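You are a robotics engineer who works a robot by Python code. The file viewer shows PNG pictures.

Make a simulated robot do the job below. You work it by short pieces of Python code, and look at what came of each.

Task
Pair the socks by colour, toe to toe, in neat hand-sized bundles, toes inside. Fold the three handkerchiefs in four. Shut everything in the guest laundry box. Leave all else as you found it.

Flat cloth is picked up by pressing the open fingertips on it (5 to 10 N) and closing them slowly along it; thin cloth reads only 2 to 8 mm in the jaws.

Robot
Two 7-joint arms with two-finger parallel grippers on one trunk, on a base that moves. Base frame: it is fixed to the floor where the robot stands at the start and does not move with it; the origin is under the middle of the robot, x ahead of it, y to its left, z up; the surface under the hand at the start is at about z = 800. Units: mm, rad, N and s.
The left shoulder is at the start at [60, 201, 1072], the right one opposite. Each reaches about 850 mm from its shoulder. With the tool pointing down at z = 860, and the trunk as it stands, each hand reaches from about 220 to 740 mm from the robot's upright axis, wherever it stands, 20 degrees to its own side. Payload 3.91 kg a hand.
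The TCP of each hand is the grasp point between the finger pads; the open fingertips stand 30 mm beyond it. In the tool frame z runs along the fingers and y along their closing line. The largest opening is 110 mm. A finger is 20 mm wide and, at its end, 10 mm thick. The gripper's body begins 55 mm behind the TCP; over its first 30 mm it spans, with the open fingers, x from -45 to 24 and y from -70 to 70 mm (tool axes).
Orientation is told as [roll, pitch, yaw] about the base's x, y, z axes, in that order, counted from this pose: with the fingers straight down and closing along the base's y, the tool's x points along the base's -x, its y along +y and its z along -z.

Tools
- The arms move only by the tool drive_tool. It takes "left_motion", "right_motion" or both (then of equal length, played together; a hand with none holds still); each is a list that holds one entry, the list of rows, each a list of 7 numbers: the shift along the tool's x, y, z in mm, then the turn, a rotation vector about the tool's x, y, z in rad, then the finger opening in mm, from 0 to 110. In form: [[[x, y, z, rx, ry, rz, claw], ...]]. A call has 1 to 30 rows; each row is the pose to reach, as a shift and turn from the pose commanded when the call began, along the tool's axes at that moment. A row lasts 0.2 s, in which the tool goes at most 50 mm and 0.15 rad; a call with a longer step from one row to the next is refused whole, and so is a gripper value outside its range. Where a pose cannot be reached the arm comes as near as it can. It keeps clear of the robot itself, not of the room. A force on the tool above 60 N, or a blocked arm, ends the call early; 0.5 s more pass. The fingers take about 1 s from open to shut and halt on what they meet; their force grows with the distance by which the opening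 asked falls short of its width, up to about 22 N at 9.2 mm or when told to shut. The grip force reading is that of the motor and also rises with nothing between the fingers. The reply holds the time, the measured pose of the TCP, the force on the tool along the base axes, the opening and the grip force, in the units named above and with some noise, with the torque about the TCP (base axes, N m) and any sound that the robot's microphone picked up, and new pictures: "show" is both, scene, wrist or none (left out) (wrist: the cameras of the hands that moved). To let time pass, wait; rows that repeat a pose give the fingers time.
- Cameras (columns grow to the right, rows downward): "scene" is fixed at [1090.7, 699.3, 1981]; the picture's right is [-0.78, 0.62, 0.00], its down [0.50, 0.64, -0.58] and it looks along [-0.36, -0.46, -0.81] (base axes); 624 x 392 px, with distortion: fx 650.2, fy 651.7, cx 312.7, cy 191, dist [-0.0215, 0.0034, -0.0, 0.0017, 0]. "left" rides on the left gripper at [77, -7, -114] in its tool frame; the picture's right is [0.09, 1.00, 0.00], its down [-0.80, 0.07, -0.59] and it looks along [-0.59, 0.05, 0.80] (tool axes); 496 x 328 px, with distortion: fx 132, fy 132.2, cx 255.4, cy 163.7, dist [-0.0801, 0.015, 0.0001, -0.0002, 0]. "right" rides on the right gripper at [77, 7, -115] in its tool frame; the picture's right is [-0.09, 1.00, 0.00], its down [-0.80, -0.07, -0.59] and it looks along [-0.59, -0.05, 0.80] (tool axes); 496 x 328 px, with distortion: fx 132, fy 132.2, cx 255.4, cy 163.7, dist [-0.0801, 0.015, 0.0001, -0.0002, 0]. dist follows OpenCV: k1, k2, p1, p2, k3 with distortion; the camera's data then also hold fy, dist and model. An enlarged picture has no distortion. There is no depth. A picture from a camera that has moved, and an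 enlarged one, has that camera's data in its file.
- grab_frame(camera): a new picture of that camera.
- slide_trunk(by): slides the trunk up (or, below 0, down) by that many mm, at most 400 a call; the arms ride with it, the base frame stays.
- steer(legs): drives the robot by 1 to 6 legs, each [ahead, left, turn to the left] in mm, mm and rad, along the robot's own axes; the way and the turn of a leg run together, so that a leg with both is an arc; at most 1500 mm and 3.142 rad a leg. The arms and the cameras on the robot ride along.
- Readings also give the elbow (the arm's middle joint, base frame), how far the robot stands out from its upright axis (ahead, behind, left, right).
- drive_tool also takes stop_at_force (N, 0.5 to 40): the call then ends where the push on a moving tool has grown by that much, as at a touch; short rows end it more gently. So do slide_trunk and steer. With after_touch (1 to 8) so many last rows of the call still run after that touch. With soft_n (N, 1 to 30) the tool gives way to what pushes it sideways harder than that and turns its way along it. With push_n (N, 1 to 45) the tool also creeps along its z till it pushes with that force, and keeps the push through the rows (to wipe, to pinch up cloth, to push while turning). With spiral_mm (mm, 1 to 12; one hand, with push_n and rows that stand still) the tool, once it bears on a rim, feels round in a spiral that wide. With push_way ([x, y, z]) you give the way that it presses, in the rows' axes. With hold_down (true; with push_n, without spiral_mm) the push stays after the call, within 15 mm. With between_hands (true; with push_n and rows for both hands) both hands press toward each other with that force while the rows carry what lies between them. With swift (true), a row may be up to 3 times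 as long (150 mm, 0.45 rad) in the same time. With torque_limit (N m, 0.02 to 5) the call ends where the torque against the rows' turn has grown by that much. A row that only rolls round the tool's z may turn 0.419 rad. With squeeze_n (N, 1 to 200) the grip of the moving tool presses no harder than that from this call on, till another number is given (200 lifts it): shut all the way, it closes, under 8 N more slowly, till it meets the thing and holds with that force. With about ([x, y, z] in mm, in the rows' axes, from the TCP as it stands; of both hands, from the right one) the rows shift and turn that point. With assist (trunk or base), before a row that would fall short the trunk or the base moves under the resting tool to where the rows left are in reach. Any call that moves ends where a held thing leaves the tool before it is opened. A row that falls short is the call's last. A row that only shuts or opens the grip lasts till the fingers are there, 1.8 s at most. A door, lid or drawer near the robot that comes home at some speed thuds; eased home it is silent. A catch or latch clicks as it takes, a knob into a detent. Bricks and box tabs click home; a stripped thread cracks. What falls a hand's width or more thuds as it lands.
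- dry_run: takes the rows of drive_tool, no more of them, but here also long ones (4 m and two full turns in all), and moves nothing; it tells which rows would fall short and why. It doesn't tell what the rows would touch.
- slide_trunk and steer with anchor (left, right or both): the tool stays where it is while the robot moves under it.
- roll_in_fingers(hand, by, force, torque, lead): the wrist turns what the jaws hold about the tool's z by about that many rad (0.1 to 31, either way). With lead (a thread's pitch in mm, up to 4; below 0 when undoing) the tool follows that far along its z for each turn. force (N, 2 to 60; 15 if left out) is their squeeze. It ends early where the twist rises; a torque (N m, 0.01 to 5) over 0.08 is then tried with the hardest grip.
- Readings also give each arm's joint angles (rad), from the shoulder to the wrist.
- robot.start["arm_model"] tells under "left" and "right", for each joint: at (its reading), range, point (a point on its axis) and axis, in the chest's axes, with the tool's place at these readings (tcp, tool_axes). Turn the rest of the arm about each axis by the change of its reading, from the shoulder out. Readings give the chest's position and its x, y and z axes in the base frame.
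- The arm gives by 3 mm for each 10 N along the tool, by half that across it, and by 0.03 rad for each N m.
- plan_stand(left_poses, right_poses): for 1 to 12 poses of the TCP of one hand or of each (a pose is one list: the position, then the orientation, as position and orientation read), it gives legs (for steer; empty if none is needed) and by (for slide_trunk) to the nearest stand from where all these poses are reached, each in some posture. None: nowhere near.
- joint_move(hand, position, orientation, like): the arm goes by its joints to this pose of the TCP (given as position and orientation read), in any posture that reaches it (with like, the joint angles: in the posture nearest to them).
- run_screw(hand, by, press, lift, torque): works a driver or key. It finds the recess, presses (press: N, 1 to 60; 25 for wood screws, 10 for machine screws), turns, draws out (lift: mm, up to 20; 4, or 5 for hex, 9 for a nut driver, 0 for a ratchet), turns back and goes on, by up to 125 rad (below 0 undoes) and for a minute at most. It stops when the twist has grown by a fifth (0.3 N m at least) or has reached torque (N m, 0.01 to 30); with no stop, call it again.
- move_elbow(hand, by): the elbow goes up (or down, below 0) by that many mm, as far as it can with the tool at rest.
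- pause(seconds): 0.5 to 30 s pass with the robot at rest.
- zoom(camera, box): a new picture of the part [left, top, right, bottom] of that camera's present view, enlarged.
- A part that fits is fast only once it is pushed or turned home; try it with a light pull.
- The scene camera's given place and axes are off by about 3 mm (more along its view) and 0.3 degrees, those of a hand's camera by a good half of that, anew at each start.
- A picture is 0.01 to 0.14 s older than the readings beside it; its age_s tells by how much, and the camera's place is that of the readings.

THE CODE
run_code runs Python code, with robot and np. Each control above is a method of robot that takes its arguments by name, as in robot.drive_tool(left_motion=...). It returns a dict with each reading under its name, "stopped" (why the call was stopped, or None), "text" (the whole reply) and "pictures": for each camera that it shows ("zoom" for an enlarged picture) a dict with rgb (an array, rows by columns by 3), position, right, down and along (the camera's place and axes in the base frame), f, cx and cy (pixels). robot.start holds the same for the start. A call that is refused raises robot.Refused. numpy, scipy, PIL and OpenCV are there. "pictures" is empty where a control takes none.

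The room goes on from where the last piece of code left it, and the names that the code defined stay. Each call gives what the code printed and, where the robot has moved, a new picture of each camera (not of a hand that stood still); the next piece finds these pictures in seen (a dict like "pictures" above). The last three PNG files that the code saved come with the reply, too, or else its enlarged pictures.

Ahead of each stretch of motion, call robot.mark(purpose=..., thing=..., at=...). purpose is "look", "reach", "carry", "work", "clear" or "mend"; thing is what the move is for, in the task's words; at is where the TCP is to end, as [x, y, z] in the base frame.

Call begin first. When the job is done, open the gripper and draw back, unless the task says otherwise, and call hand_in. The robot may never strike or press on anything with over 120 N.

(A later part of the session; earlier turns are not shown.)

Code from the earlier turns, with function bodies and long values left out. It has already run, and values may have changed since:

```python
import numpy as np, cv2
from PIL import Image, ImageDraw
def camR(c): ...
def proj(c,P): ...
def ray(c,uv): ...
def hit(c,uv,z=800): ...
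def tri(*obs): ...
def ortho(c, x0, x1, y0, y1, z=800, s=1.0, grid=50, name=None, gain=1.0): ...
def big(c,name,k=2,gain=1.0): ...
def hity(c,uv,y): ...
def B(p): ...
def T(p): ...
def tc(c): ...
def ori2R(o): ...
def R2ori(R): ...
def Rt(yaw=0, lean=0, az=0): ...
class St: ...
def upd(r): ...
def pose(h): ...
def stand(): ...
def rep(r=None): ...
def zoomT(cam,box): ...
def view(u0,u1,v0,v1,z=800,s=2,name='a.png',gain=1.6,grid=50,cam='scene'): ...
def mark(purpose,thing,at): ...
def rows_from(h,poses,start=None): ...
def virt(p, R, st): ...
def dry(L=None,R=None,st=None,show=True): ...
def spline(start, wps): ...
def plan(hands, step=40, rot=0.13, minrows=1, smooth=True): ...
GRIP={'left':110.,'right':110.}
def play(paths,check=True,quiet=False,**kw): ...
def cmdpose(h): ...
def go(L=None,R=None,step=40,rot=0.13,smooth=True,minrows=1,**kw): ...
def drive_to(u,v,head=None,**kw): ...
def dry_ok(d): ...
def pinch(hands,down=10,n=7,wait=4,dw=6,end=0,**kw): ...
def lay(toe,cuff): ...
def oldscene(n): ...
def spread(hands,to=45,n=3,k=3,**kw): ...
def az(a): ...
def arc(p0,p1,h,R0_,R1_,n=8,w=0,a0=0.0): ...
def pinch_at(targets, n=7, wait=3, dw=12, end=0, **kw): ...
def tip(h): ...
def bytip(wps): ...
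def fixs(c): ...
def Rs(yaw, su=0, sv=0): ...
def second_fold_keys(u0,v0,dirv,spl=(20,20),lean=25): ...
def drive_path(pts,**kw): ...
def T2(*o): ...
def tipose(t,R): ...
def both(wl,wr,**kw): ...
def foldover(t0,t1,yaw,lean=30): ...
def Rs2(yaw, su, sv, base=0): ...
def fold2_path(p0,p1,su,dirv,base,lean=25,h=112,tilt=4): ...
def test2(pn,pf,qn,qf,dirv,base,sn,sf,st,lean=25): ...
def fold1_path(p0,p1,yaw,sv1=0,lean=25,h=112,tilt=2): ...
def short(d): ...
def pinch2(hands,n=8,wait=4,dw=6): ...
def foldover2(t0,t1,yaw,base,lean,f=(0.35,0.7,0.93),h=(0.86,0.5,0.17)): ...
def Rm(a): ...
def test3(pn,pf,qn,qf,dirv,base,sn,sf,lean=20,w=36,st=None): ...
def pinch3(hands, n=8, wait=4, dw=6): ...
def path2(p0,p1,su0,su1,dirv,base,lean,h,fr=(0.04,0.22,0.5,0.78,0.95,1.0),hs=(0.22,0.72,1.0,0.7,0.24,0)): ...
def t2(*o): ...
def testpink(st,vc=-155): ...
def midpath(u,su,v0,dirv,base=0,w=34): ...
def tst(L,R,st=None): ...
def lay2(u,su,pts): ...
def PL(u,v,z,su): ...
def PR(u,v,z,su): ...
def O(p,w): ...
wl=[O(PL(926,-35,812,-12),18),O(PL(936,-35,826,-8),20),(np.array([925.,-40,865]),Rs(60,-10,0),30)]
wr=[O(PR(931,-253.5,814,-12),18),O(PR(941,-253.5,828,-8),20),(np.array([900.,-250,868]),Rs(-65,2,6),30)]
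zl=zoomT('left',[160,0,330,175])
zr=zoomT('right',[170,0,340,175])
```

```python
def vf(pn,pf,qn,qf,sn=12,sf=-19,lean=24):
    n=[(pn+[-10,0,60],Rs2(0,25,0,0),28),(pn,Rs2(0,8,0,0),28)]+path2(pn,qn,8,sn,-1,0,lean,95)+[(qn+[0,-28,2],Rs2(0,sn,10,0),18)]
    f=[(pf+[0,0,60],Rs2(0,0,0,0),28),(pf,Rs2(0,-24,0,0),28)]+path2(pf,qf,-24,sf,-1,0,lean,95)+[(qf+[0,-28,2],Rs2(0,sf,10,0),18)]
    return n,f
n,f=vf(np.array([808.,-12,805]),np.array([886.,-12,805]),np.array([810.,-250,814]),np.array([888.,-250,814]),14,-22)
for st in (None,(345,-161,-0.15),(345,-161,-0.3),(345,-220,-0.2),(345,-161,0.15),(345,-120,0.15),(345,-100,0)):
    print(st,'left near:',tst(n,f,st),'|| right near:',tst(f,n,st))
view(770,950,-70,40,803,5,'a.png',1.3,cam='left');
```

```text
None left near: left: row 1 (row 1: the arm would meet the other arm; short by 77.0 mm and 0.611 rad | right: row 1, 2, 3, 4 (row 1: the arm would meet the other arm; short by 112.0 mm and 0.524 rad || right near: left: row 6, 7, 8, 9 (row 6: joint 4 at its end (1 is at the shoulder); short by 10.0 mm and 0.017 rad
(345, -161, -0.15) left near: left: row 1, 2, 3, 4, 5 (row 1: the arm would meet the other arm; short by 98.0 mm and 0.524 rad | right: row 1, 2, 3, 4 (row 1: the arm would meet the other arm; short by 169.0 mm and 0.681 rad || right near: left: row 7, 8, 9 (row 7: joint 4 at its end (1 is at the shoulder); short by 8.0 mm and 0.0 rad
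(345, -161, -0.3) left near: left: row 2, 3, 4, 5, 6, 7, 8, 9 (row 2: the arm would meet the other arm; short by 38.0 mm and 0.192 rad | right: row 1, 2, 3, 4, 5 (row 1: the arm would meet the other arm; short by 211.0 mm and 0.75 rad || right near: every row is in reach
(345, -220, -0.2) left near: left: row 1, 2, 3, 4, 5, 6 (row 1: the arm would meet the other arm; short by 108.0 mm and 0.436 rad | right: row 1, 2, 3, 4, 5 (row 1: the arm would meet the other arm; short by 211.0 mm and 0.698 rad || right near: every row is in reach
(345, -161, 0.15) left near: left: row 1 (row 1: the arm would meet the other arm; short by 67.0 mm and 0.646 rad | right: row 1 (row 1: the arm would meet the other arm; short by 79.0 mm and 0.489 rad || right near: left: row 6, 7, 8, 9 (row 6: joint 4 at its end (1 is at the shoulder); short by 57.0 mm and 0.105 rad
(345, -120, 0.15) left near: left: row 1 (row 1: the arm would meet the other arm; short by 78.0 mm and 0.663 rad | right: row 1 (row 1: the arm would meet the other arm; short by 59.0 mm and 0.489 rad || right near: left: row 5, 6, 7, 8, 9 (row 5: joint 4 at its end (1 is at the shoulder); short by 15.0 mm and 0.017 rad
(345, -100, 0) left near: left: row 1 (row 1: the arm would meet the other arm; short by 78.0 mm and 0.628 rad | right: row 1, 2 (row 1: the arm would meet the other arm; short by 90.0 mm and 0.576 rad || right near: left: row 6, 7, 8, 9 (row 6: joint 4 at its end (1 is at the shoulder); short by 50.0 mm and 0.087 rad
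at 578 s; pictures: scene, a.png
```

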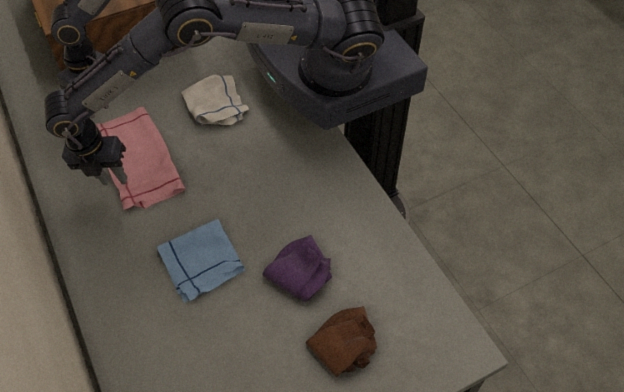

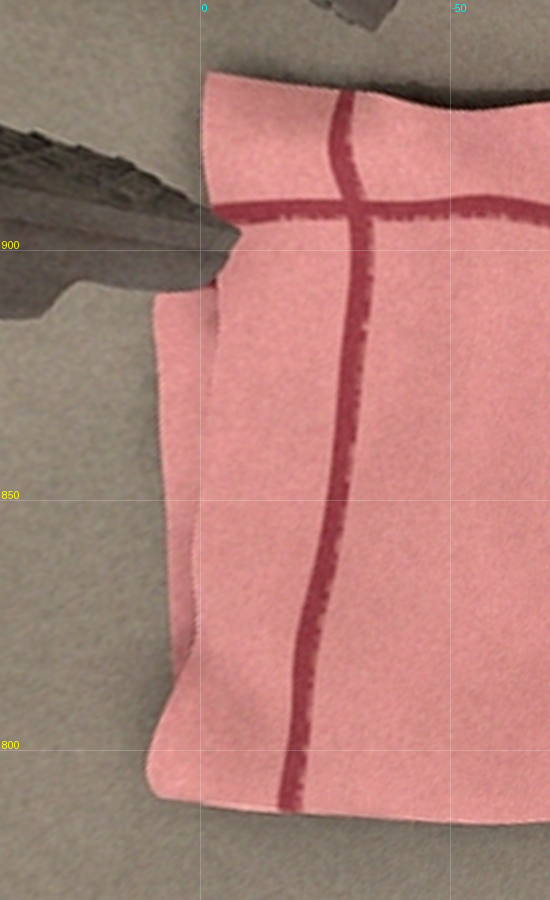

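```python
st=(345,-220,-0.2)
pf=np.array([884.,-10,803.]);pn=np.array([807.,-7,804.])
Rf0=Rs2(0,-2,-1.5,1);Rn0=Rs2(0,30,0,1)
mark('reach','pink handkerchief',pf+[0,0,95])
a=tipose(pf+[2,0,65],Rf0);b=tipose(np.array([770.,-10,875]),Rn0)
print(a)
```

```text
(array([887.03312827,  -9.19701707, 897.97145082]), array([[-0.99925456, -0.01744643, -0.03443761],
       [-0.01652835,  0.99950507, -0.0267661 ],
       [ 0.03488754, -0.02617695, -0.99904836]]))
at 578 s; pictures: none, as the robot has not moved
```

```python
pl,Rl=virt(a[0],a[1],st);pr,Rr=virt(b[0],b[1],st)
print(pl,pr)
r=go(L=[(np.array([900.,60,915]),Rs(35,-6,0),28),(pl,Rl,26)],R=[(np.array([760.,-120,915]),Rs(-25,20,0),30),(pr,Rr,30)],quiet=True)
r=drive_to(*st)
view(770,950,-70,40,803,5,'a.png',1.3,cam='left');
```

```text
[830.56979642 152.68917623 897.97145082] [701.3551068  125.54435343 900.98076211]
DRY: left hand would fall short: row 13 (row 13: the arm would meet the other arm; short by 11.0 mm and 0.035 rad; another posture of the arm reaches the last pose; with assist the robot looks for a place from which the rows are in reach)
Traceback (most recent call last):
  File "code181", line 4, in <module>
    r=go(L=[(np.array([900.,60,915]),Rs(35,-6,0),28),(pl,Rl,26)],R=[(np.array([760.,-120,915]),Rs(-25,20,0),30),(pr,Rr,30)],quiet=True)
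RuntimeError: not reachable
at 578 s; pictures: scene
```

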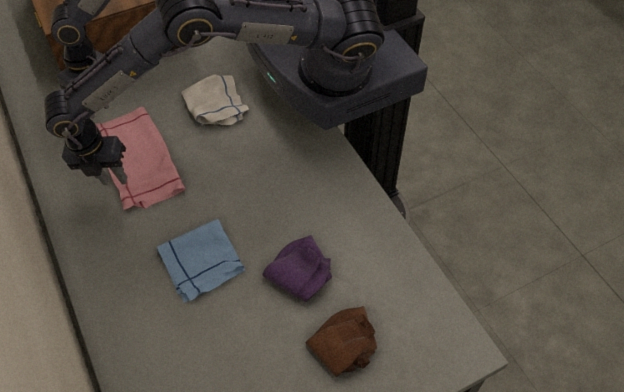

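```python
b=tipose(np.array([790.,-120,875]),Rs2(0,20,0,1));pr,Rr=virt(b[0],b[1],st)
r=go(L=[(np.array([900.,60,915]),Rs(35,-6,0),28),(pl,Rl,26)],R=[(np.array([800.,-150,915]),Rs(-25,14,0),30),(pr,Rr,30)],quiet=True)
r=drive_to(*st)
view(770,950,-70,40,803,5,'a.png',1.3,cam='left');
```

```text
t 582.6 stopped None stand [ 3.46808e+02 -2.19759e+02 -2.08000e-01] chest z 1140.8
  left [887.6 -10.1 898.3] z [-0.03 -0.02 -1.  ] yaw 0.7 F [-0.7 -0.  -0.1] w 27.4 g 0.1 elb [ 702.   44. 1346.]
  right [ 780.1 -121.2  903.6] z [ 0.34  0.   -0.94] yaw 0.9 F [ 0.5 -0.1  0. ] w 30.7 g 0.1 elb [ 508. -187. 1328.]
  >> stops so far: 1, the hardest at 82 N
at 583 s; pictures: scene, right, left, a.png
```

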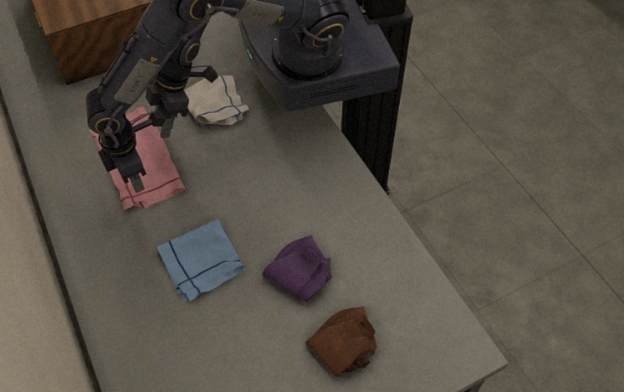

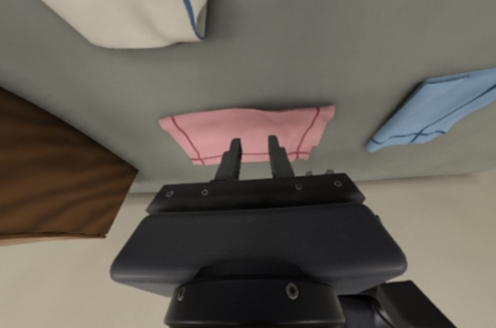

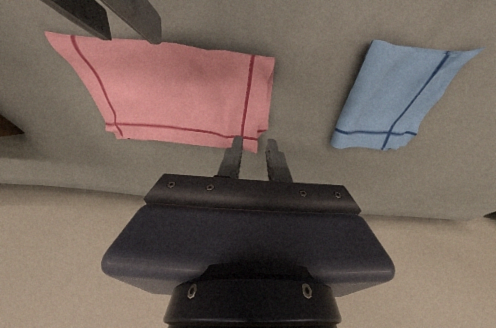

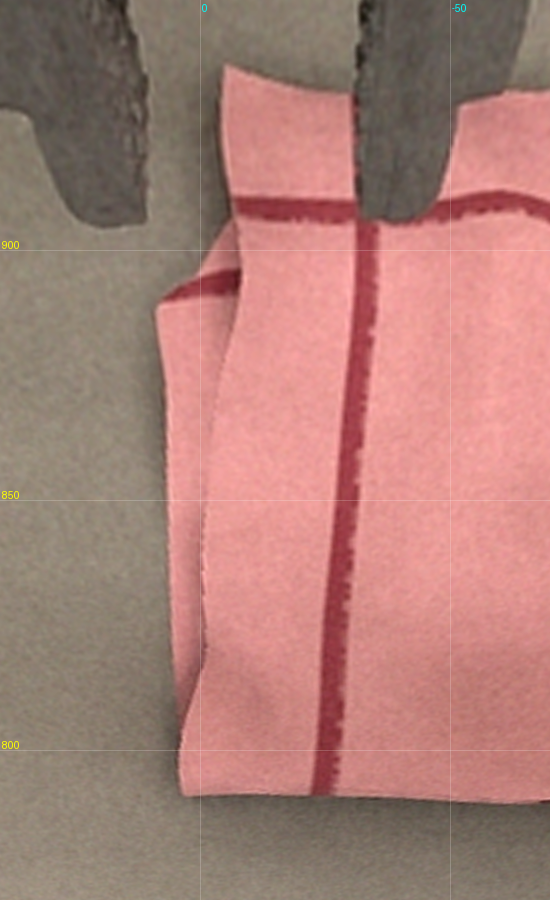

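```python
pf=np.array([882.,-12.5,803.6]);Rf0=Rs2(0,0,-1.5,0)
mark('reach','pink handkerchief',pf+[0,0,29])
r=go(L=bytip([(pf+[0,0,20],Rf0,26),(pf,Rf0,26)]),step=[25,7],quiet=True)
GRIP['left']=27.4
mark('work','pink handkerchief',pf+[0,0,28])
def pinch4(h,n=8,wait=3,dw=6):
    # press, close in steps to 9 mm, then ease the press a little and shut
    w=GRIP[h];k=max(1,int(np.ceil((w-8)/dw)))
    r=upd(robot.drive_tool(**{h+'_motion':[[[0,0,0,0,0,0,w]]*wait+[[0,0,0,0,0,0,float(x)] for x in np.linspace(w,8,k+1)[1:]]]},push_n=n))
    r=upd(robot.drive_tool(**{h+'_motion':[[[0,0,-0.5,0,0,0,0]]*3]}));GRIP[h]=0;rep(r);return r
r=pinch4('left',n=8)
zl=zoomT('left',[205,80,305,175]);big(zl,'a.png',2,1.3)
zs=zoomT('scene',[105,165,175,220]);big(zs,'c.png',2,1.4)
```

```text
t 588.3 stopped None stand [ 3.46827e+02 -2.19858e+02 -2.08000e-01] chest z 1140.8
  left [882.9 -11.5 832.4] z [ 0.   -0.02 -1.  ] yaw -0.0 F [0.2 0.4 7.1] w 8.0 g 16.7 elb [ 730.   36. 1308.]
  right [ 779.9 -120.8  903.7] z [ 0.34  0.   -0.94] yaw 0.8 F [ 0.5 -0.2 -0.1] w 30.7 g 0.0 elb [ 508. -187. 1328.]
  >> left joints allow a turn about the tool's z of: [3.665, -2.967] | stops so far: 1, the hardest at 82 N
at 588 s; pictures: scene, left, a.png, c.png
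```

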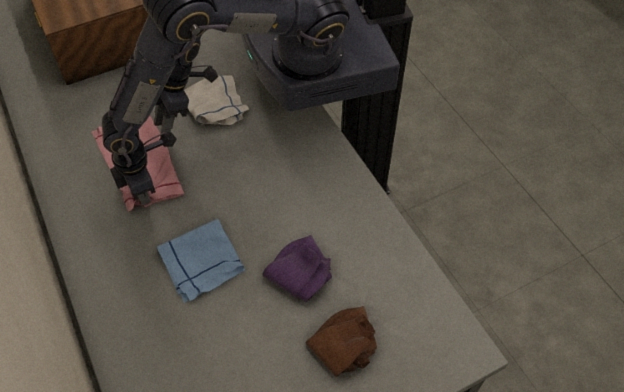

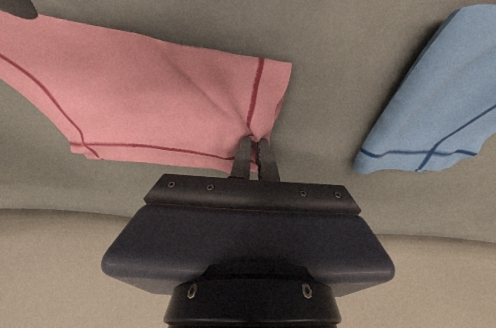

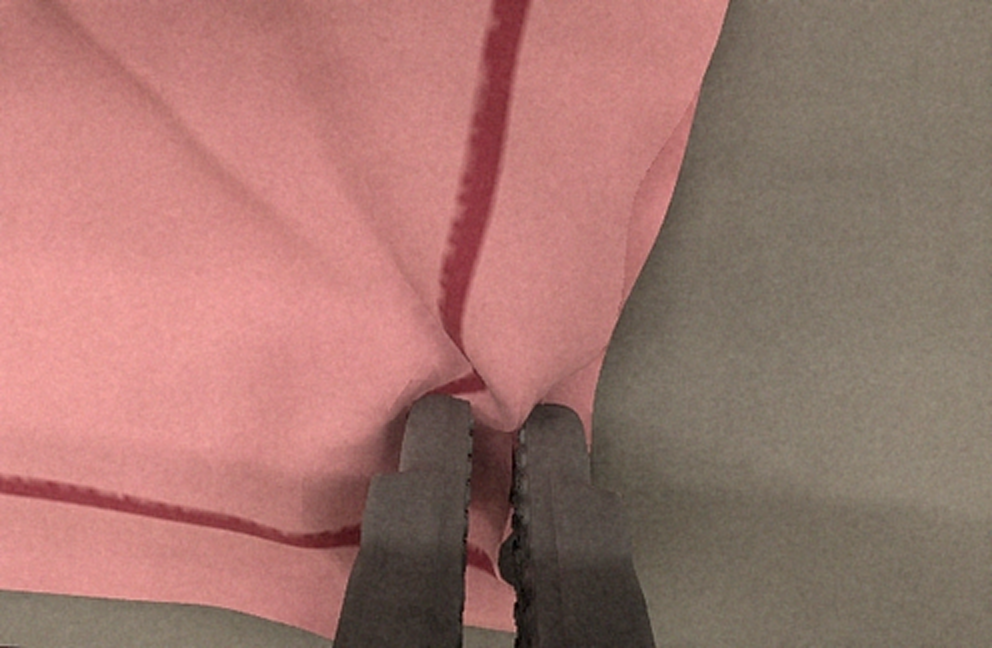

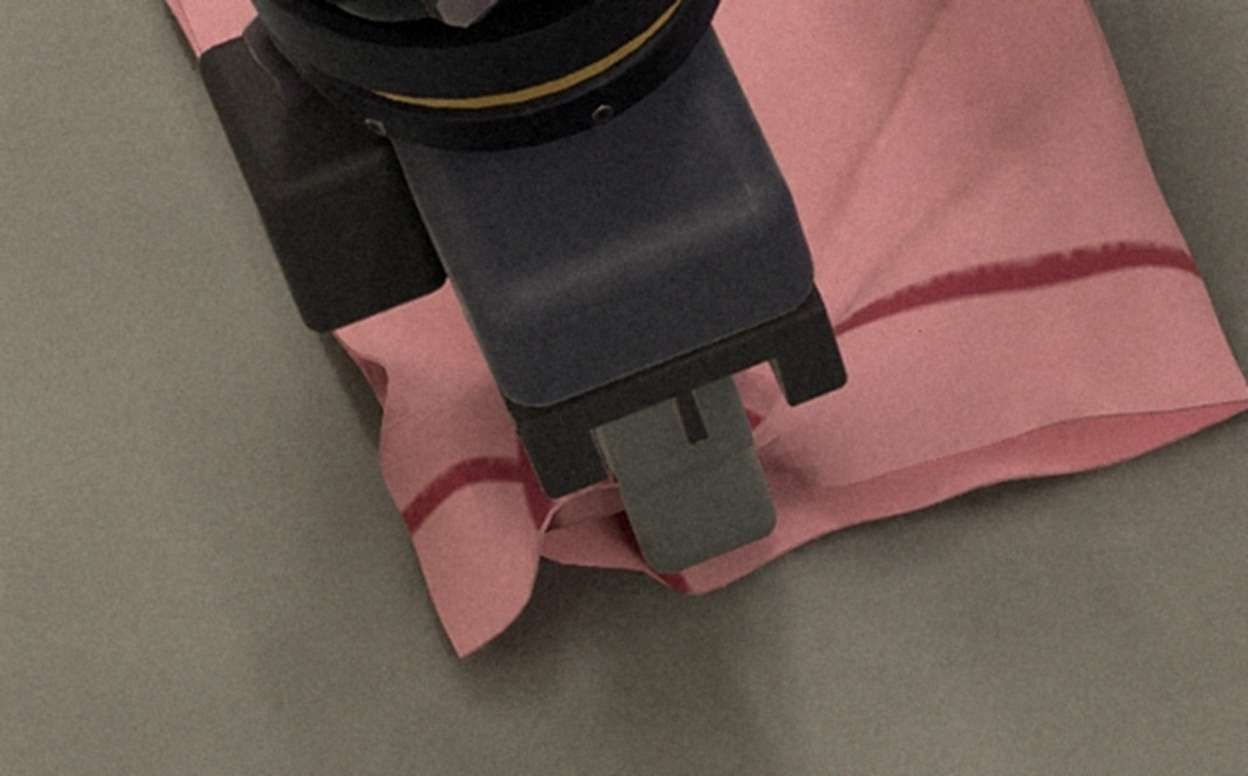

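```python
tl=tip('left')
Rf1=Rs2(0,-24,0,0);Rn1=Rs2(0,9,-3,2)
mark('reach','pink handkerchief',pn+[-5,0,60])
wl=[(tl+[0,0,8],Rs2(0,-5,-1,0),0),(tl+[0,-1,18],Rf1,0),(tl+[0,-1,18],Rf1,0)]
wr=[(np.array([790.,-110,872]),Rs2(0,20,0,1),30),(np.array([795.,-50,860]),Rs2(0,16,-2,1),30),(np.array([804.,-9,838]),Rn1,30)]
r=both(wl,wr,step=[8,25,22])
zl=zoomT('left',[205,30,325,175]);big(zl,'a.png',2,1.3)
zs=zoomT('scene',[105,165,195,220]);big(zs,'c.png',2,1.4)
zr=zoomT('right',[205,95,305,175]);big(zr,'b.png',2,1.3)
```

```text
t 590.2 stopped None stand [ 3.46827e+02 -2.19858e+02 -2.08000e-01] chest z 1140.8
  left [894.3 -13.3 847.1] z [-0.41  0.   -0.91] yaw -0.1 F [-0.6 -0.1  0.2] w 2.2 g 3.7 elb [ 757.   25. 1255.]
  right [799.3  -7.6 867.6] z [ 0.16 -0.05 -0.99] yaw 2.0 F [ 0.5 -0.   0. ] w 30.7 g 0.1 elb [ 544. -155. 1227.]
  >> left joints allow a turn about the tool's z of: [3.491, -0.873] | right joints allow a turn about the tool's z of: [1.396, -4.014] | stops so far: 1, the hardest at 82 N
at 590 s; pictures: scene, right, left, a.png, c.png, b.png
```

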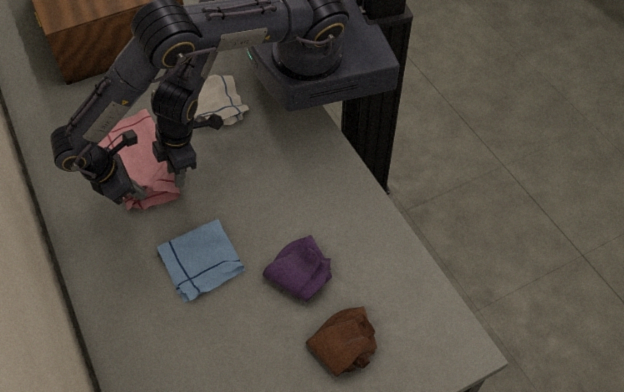

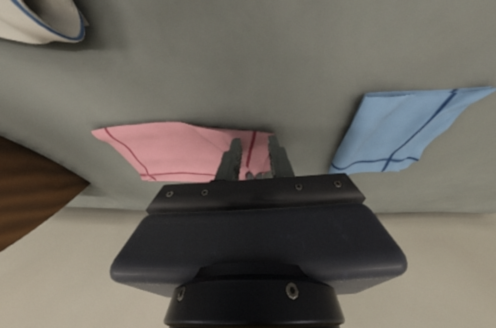

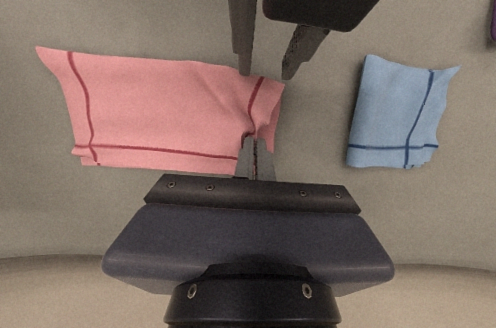

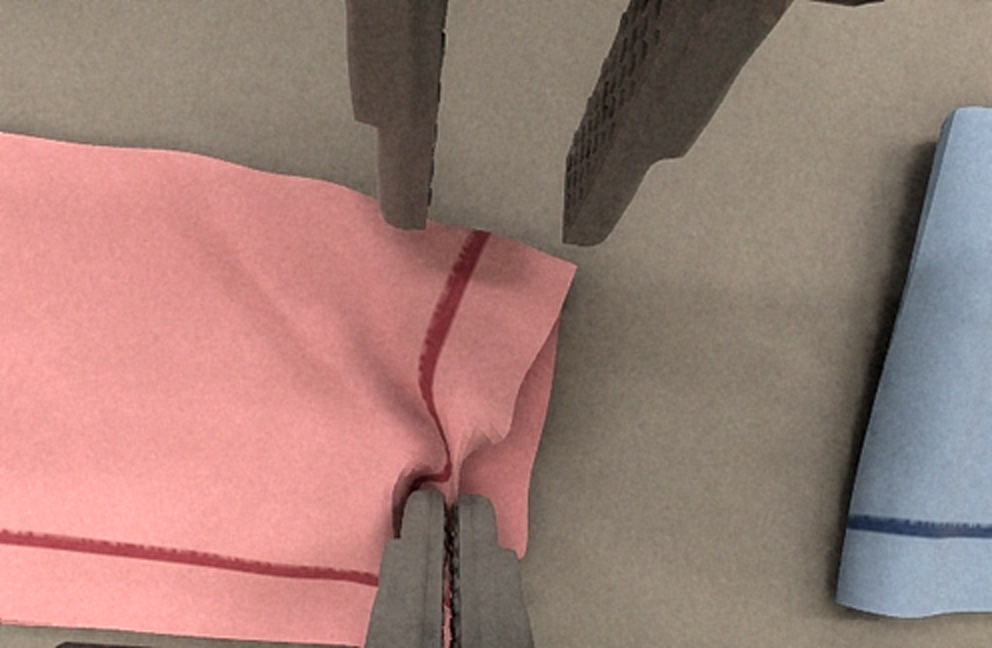

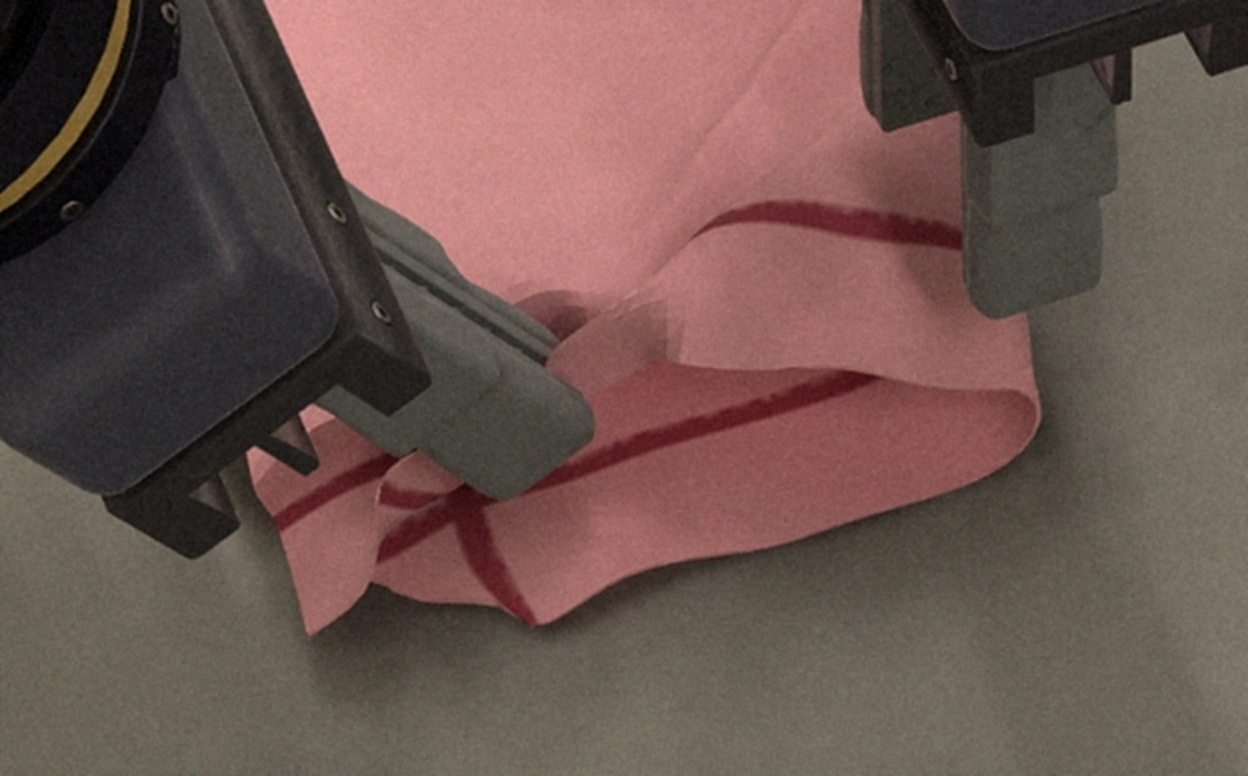

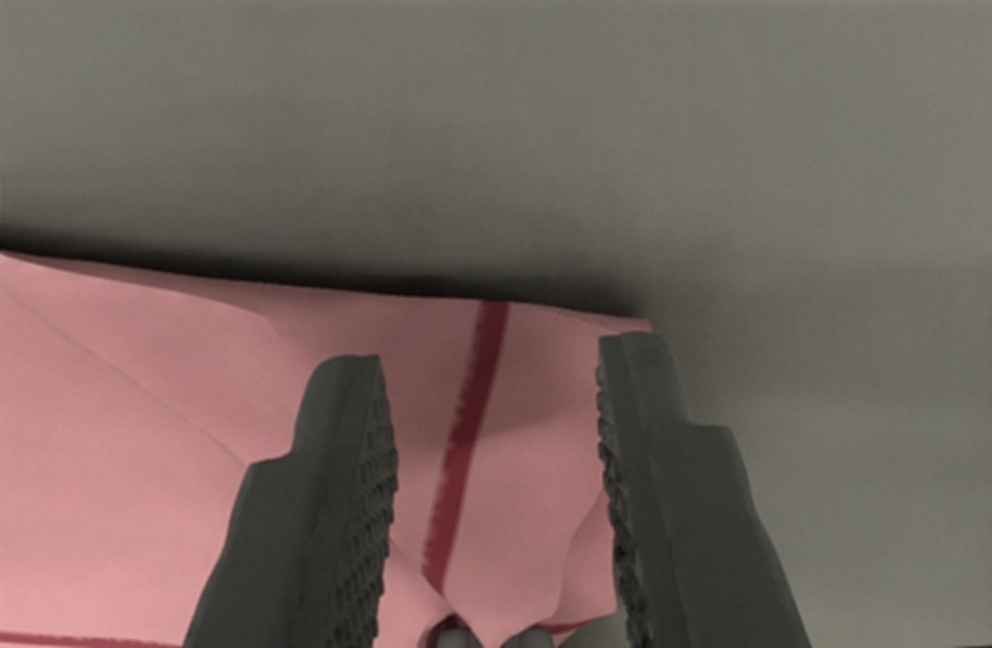

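```python
zs_f=dict(zs);zs_f['position']=np.array(zs['position'])+[-6.5,-3,0]
print(t2((zl,(523,557)),(zs_f,(538,624))))
view(770,950,-70,40,801,5,'a.png',1.3,cam='left');
view(776.5,956.5,-67,43,801,5,'b.png',1.4);
a=Image.open('a.png');b=Image.open('b.png');c=Image.new('RGB',(a.width*2,a.height));c.paste(a,(0,0));c.paste(b,(a.width,0));c.save('c.png')
zs3=zoomT('scene',[125,190,165,216]);big(zs3,'d.png',2,1.5)
```

```text
(array([893. ,  12.9, 802.1]), array([0.3, 0.3]))
at 590 s; pictures: b.png, c.png, d.png
```

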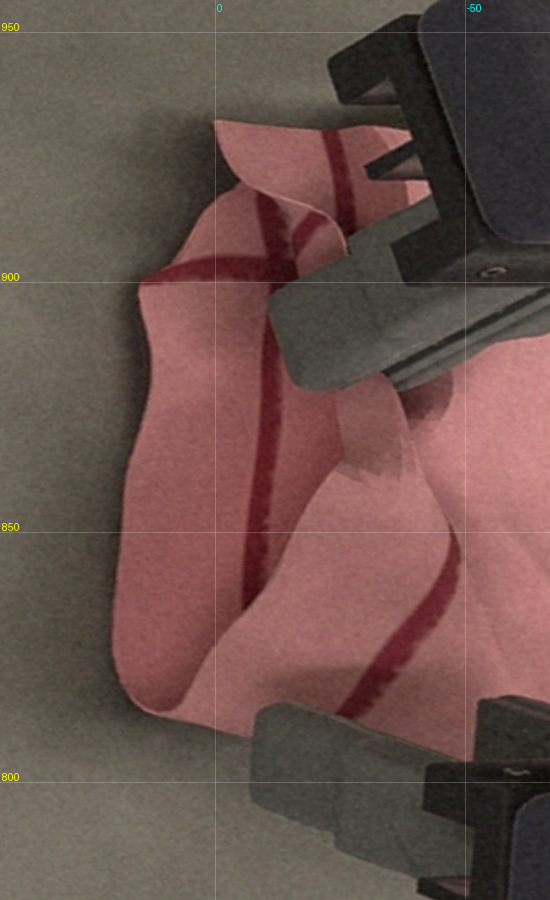

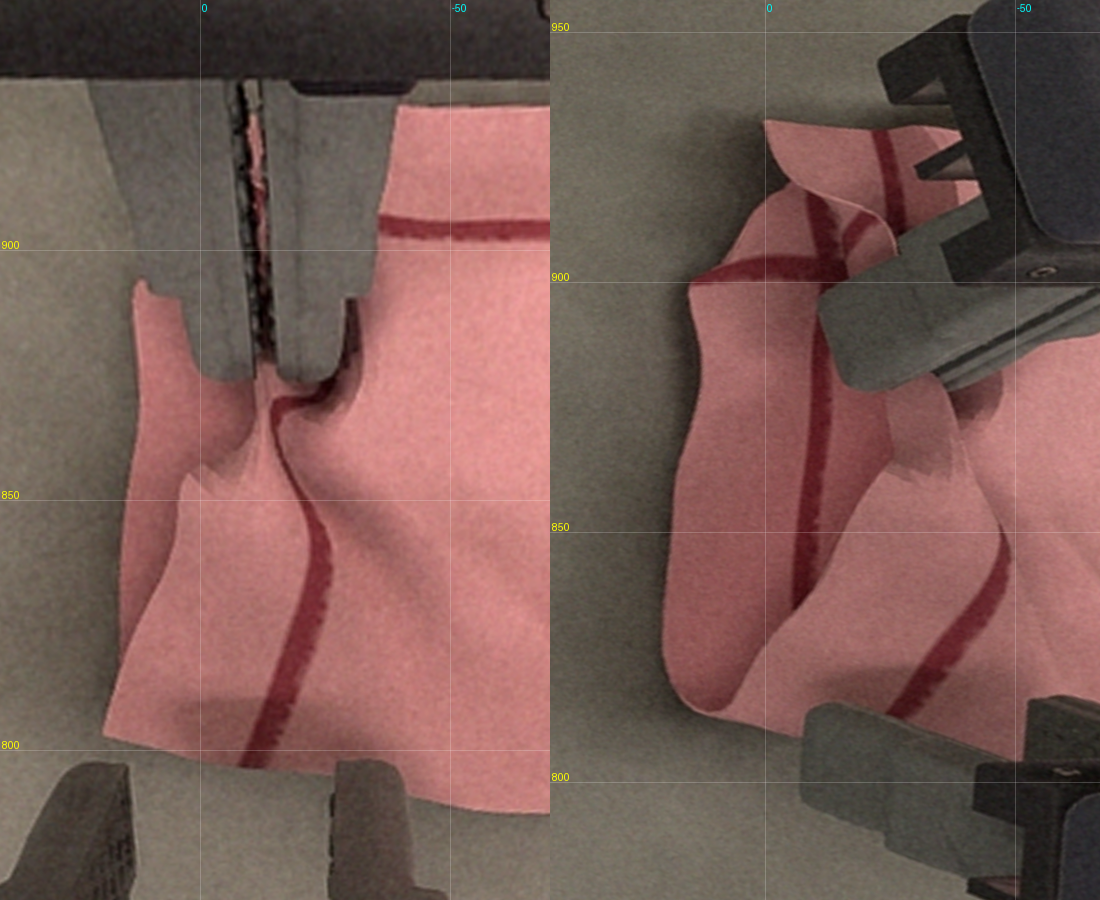

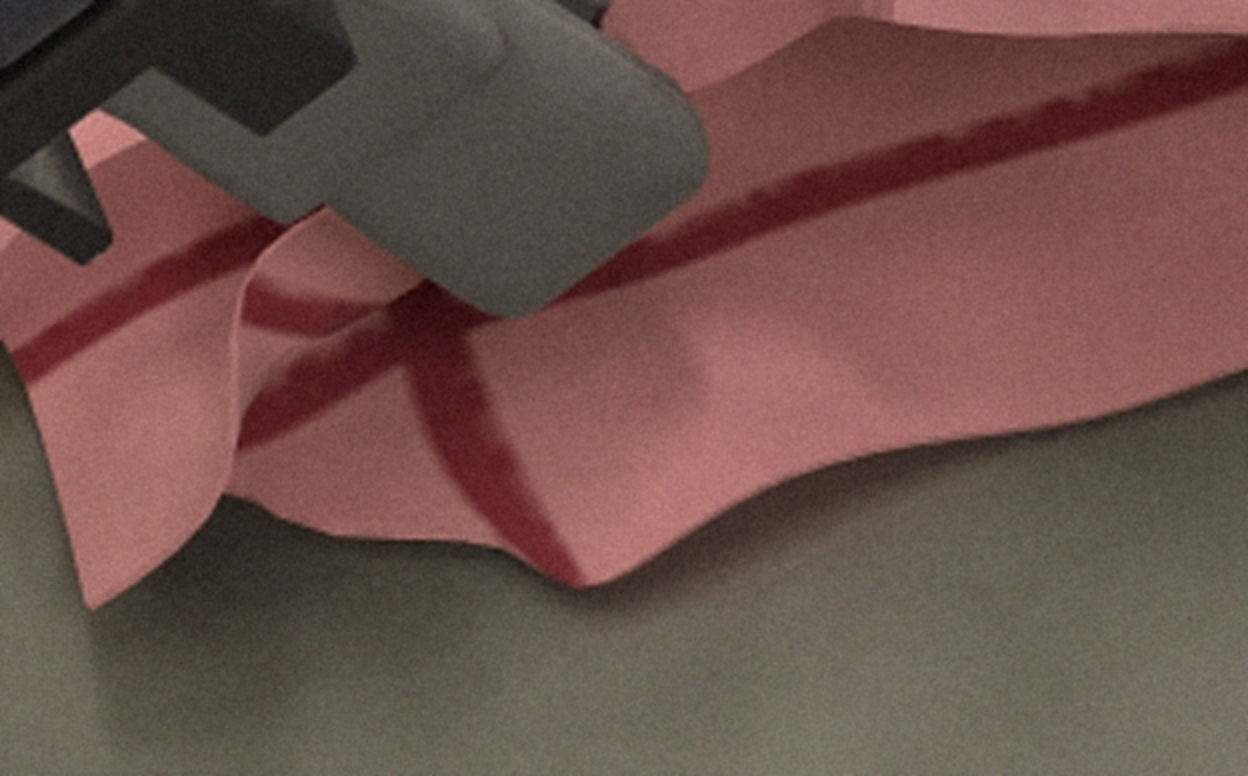

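```python
mark('mend','pink handkerchief',[872,-3,833])
Rf0=Rs2(0,0,-2,-3)
wl=[(np.array([883.,-9,814]),Rs2(0,-14,0,0),0),(np.array([883.,-7,808]),Rs2(0,-5,0,0),0)]
wr=[(np.array([790.,-50,860]),Rs2(0,16,-2,1),30),(np.array([790.,-115,868]),Rs2(0,20,0,1),30)]
r=both(wl,wr,step=25,quiet=True)
r=go(L=bytip([(np.array([883.,-6,813]),Rs2(0,-3,0,0),22),(np.array([876.,-4,836]),Rf0,38)]),step=7)
view(780,950,-70,40,803,5,'a.png',1.3,cam='left');
zs=zoomT('scene',[105,165,195,220]);big(zs,'c.png',2,1.4)
```

```text
t 593.1 stopped None stand [ 3.46827e+02 -2.19858e+02 -2.08000e-01] chest z 1140.8
  left [875.8  -2.6 866.3] z [ 0.01 -0.03 -1.  ] yaw -3.0 F [-0.6 -0.  -0.1] w 37.8 g 0.0 elb [ 709.   48. 1335.]
  right [ 779.4 -115.   896. ] z [ 0.34  0.01 -0.94] yaw 1.2 F [ 0.4 -0.  -0.2] w 30.7 g 0.1 elb [ 511. -185. 1323.]
  >> left joints allow a turn about the tool's z of: [3.665, -3.316] | stops so far: 1, the hardest at 82 N
at 593 s; pictures: scene, right, left, a.png, c.png
```

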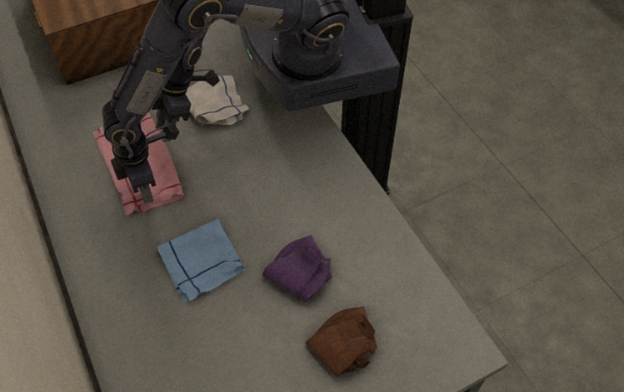

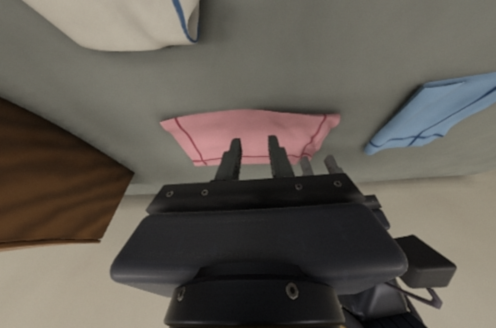

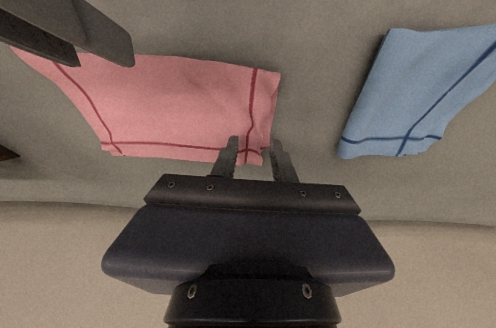

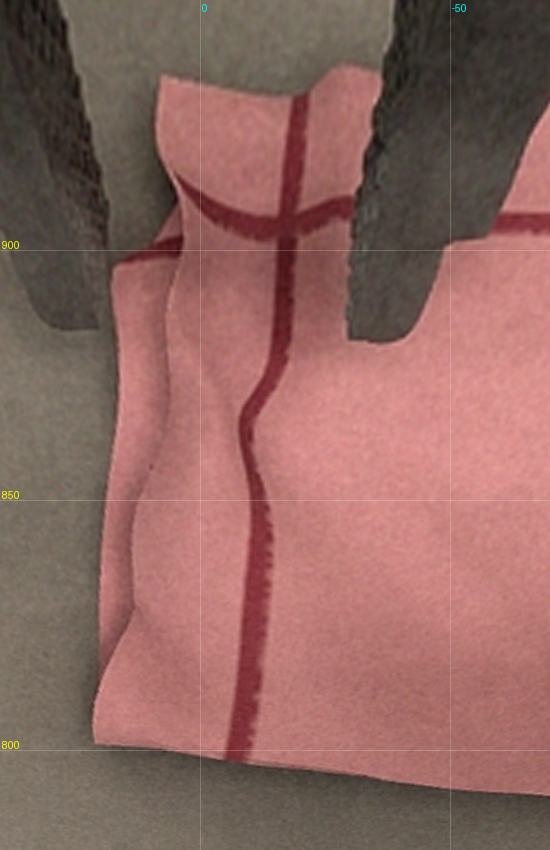

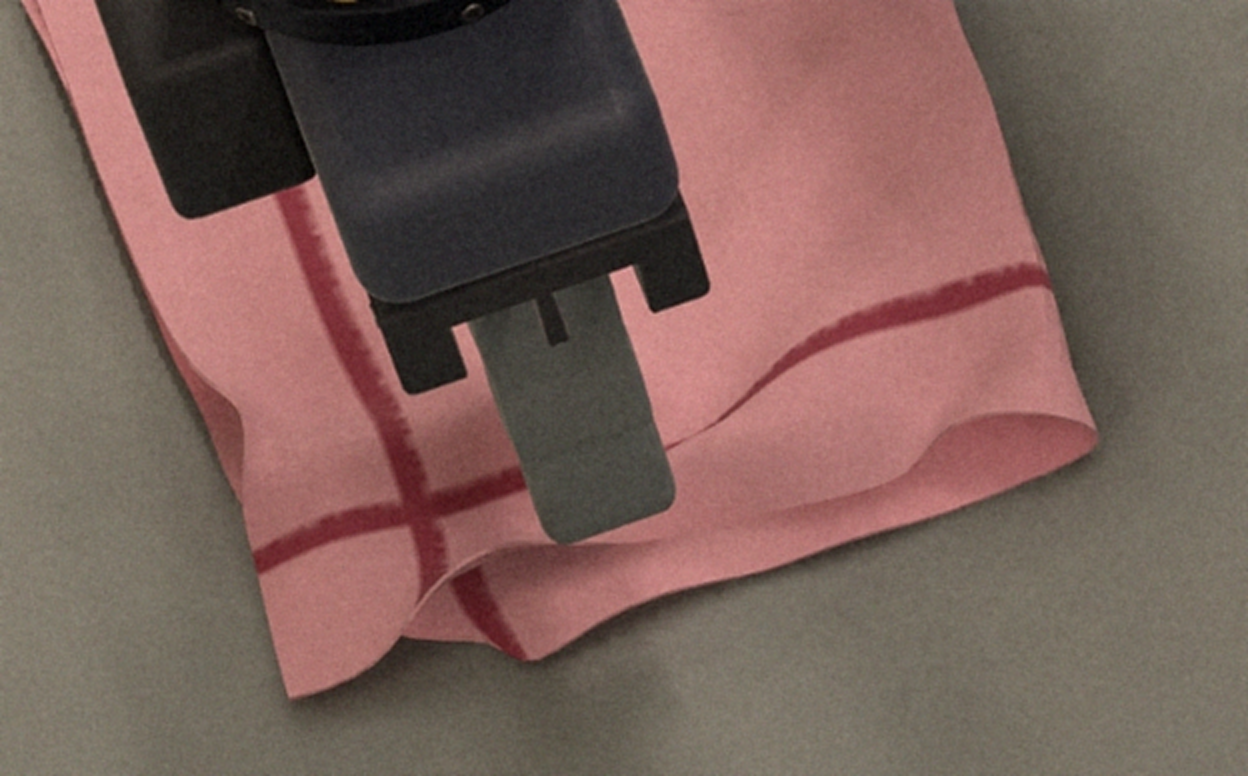

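```python
pf=np.array([877.,0.5,803.4])
r=go(L=bytip([(pf+[0,1,20],Rf0,38),(pf,Rf0,38)]),step=[12,7],quiet=True)
r=pinch4('left',n=9)
zl=zoomT('left',[205,80,305,175]);big(zl,'a.png',2,1.3)
zs=zoomT('scene',[105,170,185,225]);big(zs,'c.png',2,1.4)
```

```text
t 603.2 stopped None stand [ 3.46827e+02 -2.19858e+02 -2.08000e-01] chest z 1140.8
  left [8.772e+02 8.000e-01 8.311e+02] z [-0.   -0.04 -1.  ] yaw -3.2 F [-0.2  0.1  7.6] w 4.8 g 7.3 elb [ 726.   50. 1308.]
  right [ 779.4 -115.1  896.1] z [ 0.34  0.01 -0.94] yaw 1.2 F [ 0.5 -0.1  0.1] w 30.7 g 0.0 elb [ 511. -185. 1323.]
  >> left joints allow a turn about the tool's z of: [3.665, -3.142] | stops so far: 1, the hardest at 82 N
at 603 s; pictures: scene, left, a.png, c.png
```

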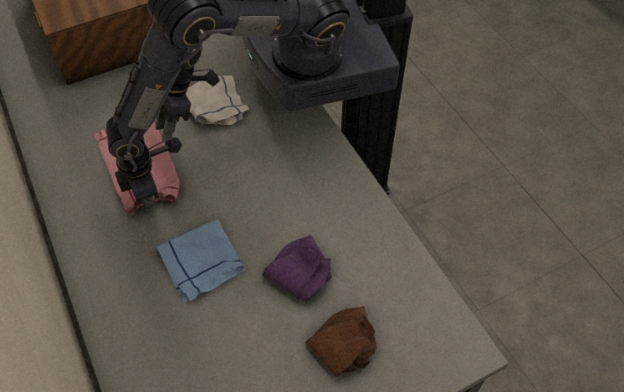

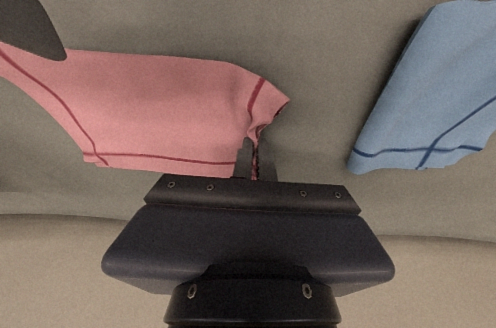

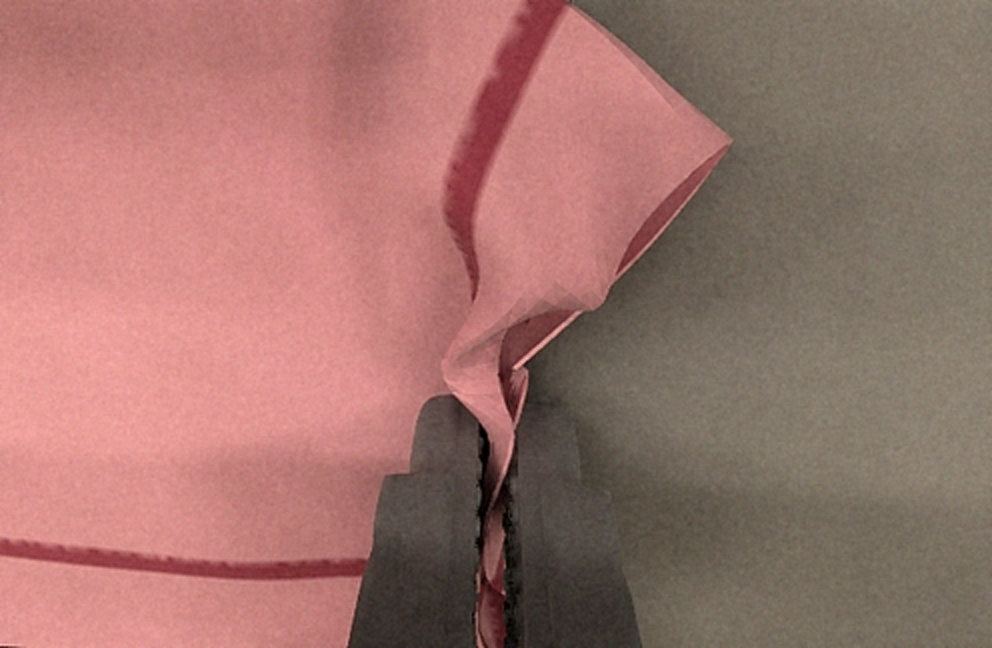

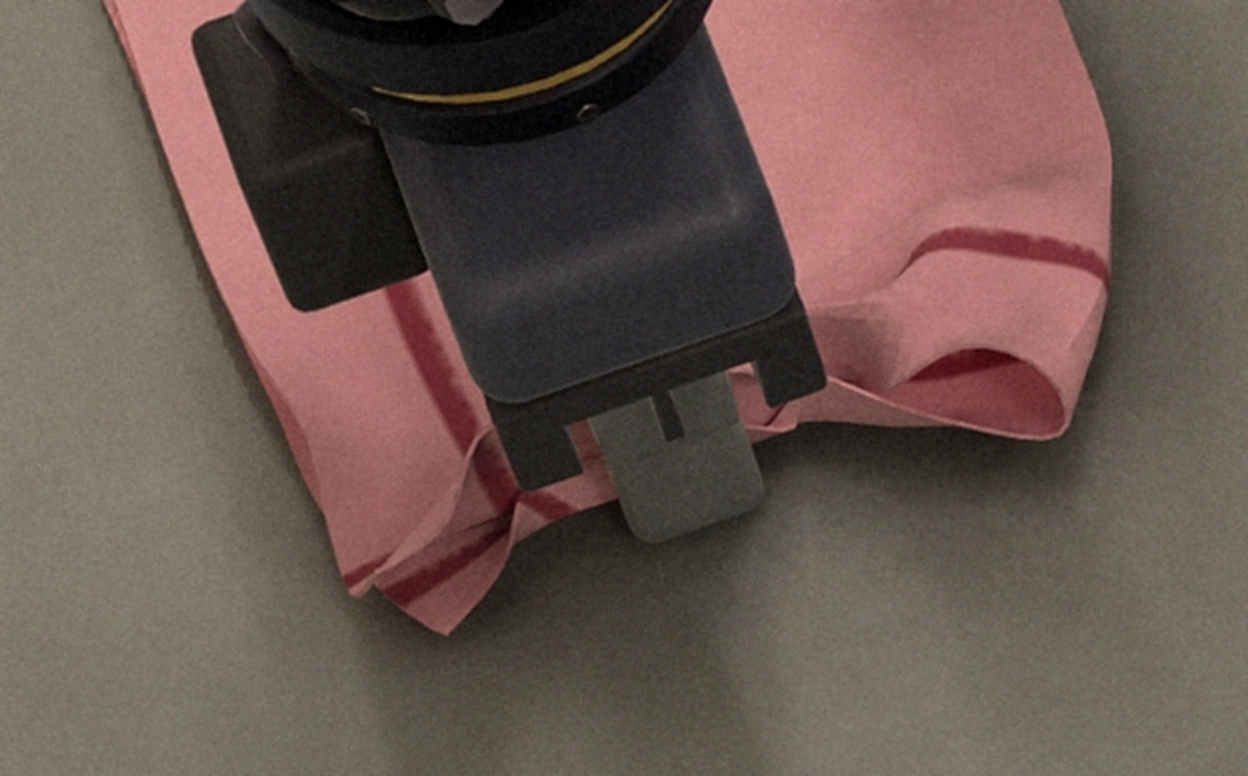

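```python
tl=tip('left');print(tl)
mark('work','pink handkerchief',[877,-25,880])
wl=[(tl+[0,-1,12],Rs2(0,0,-6,-3),0),(tl+[-1,-20,55],Rs2(0,0,-14,-2),0)]
wr=[(np.array([760.,-180,880]),Rs2(0,14,0,0),30),(np.array([715.,-300,905]),Rs2(0,6,0,-10),34)]
r=both(wl,wr,step=[25,35])
view(740,980,-310,50,803,3,'w0.png',1.2);
zl=zoomT('left',[60,20,320,185]);big(zl,'a.png',2,1.3)
zs=zoomT('scene',[95,150,195,225]);big(zs,'c.png',2,1.4)
```

```text
[ 8.77039093e+02 -3.96736458e-01  8.01124057e+02]
t 605.2 stopped None stand [ 3.46808e+02 -2.19759e+02 -2.08000e-01] chest z 1140.2
  left [876.1 -12.7 884.2] z [-0.02 -0.24 -0.97] yaw -1.9 F [-0.5  0.1 -0.2] w 2.9 g 2.4 elb [ 692.   99. 1328.]
  right [ 711.7 -299.   934.7] z [ 0.1  -0.02 -0.99] yaw -10.1 F [ 0.4 -0.   0.1] w 33.8 g 0.0 elb [ 530. -306. 1408.]
  >> left joints allow a turn about the tool's z of: [3.491, -4.014] | right joints allow a turn about the tool's z of: [3.491, -4.538] | stops so far: 1, the hardest at 82 N
at 605 s; pictures: scene, right, left, w0.png, a.png, c.png
```

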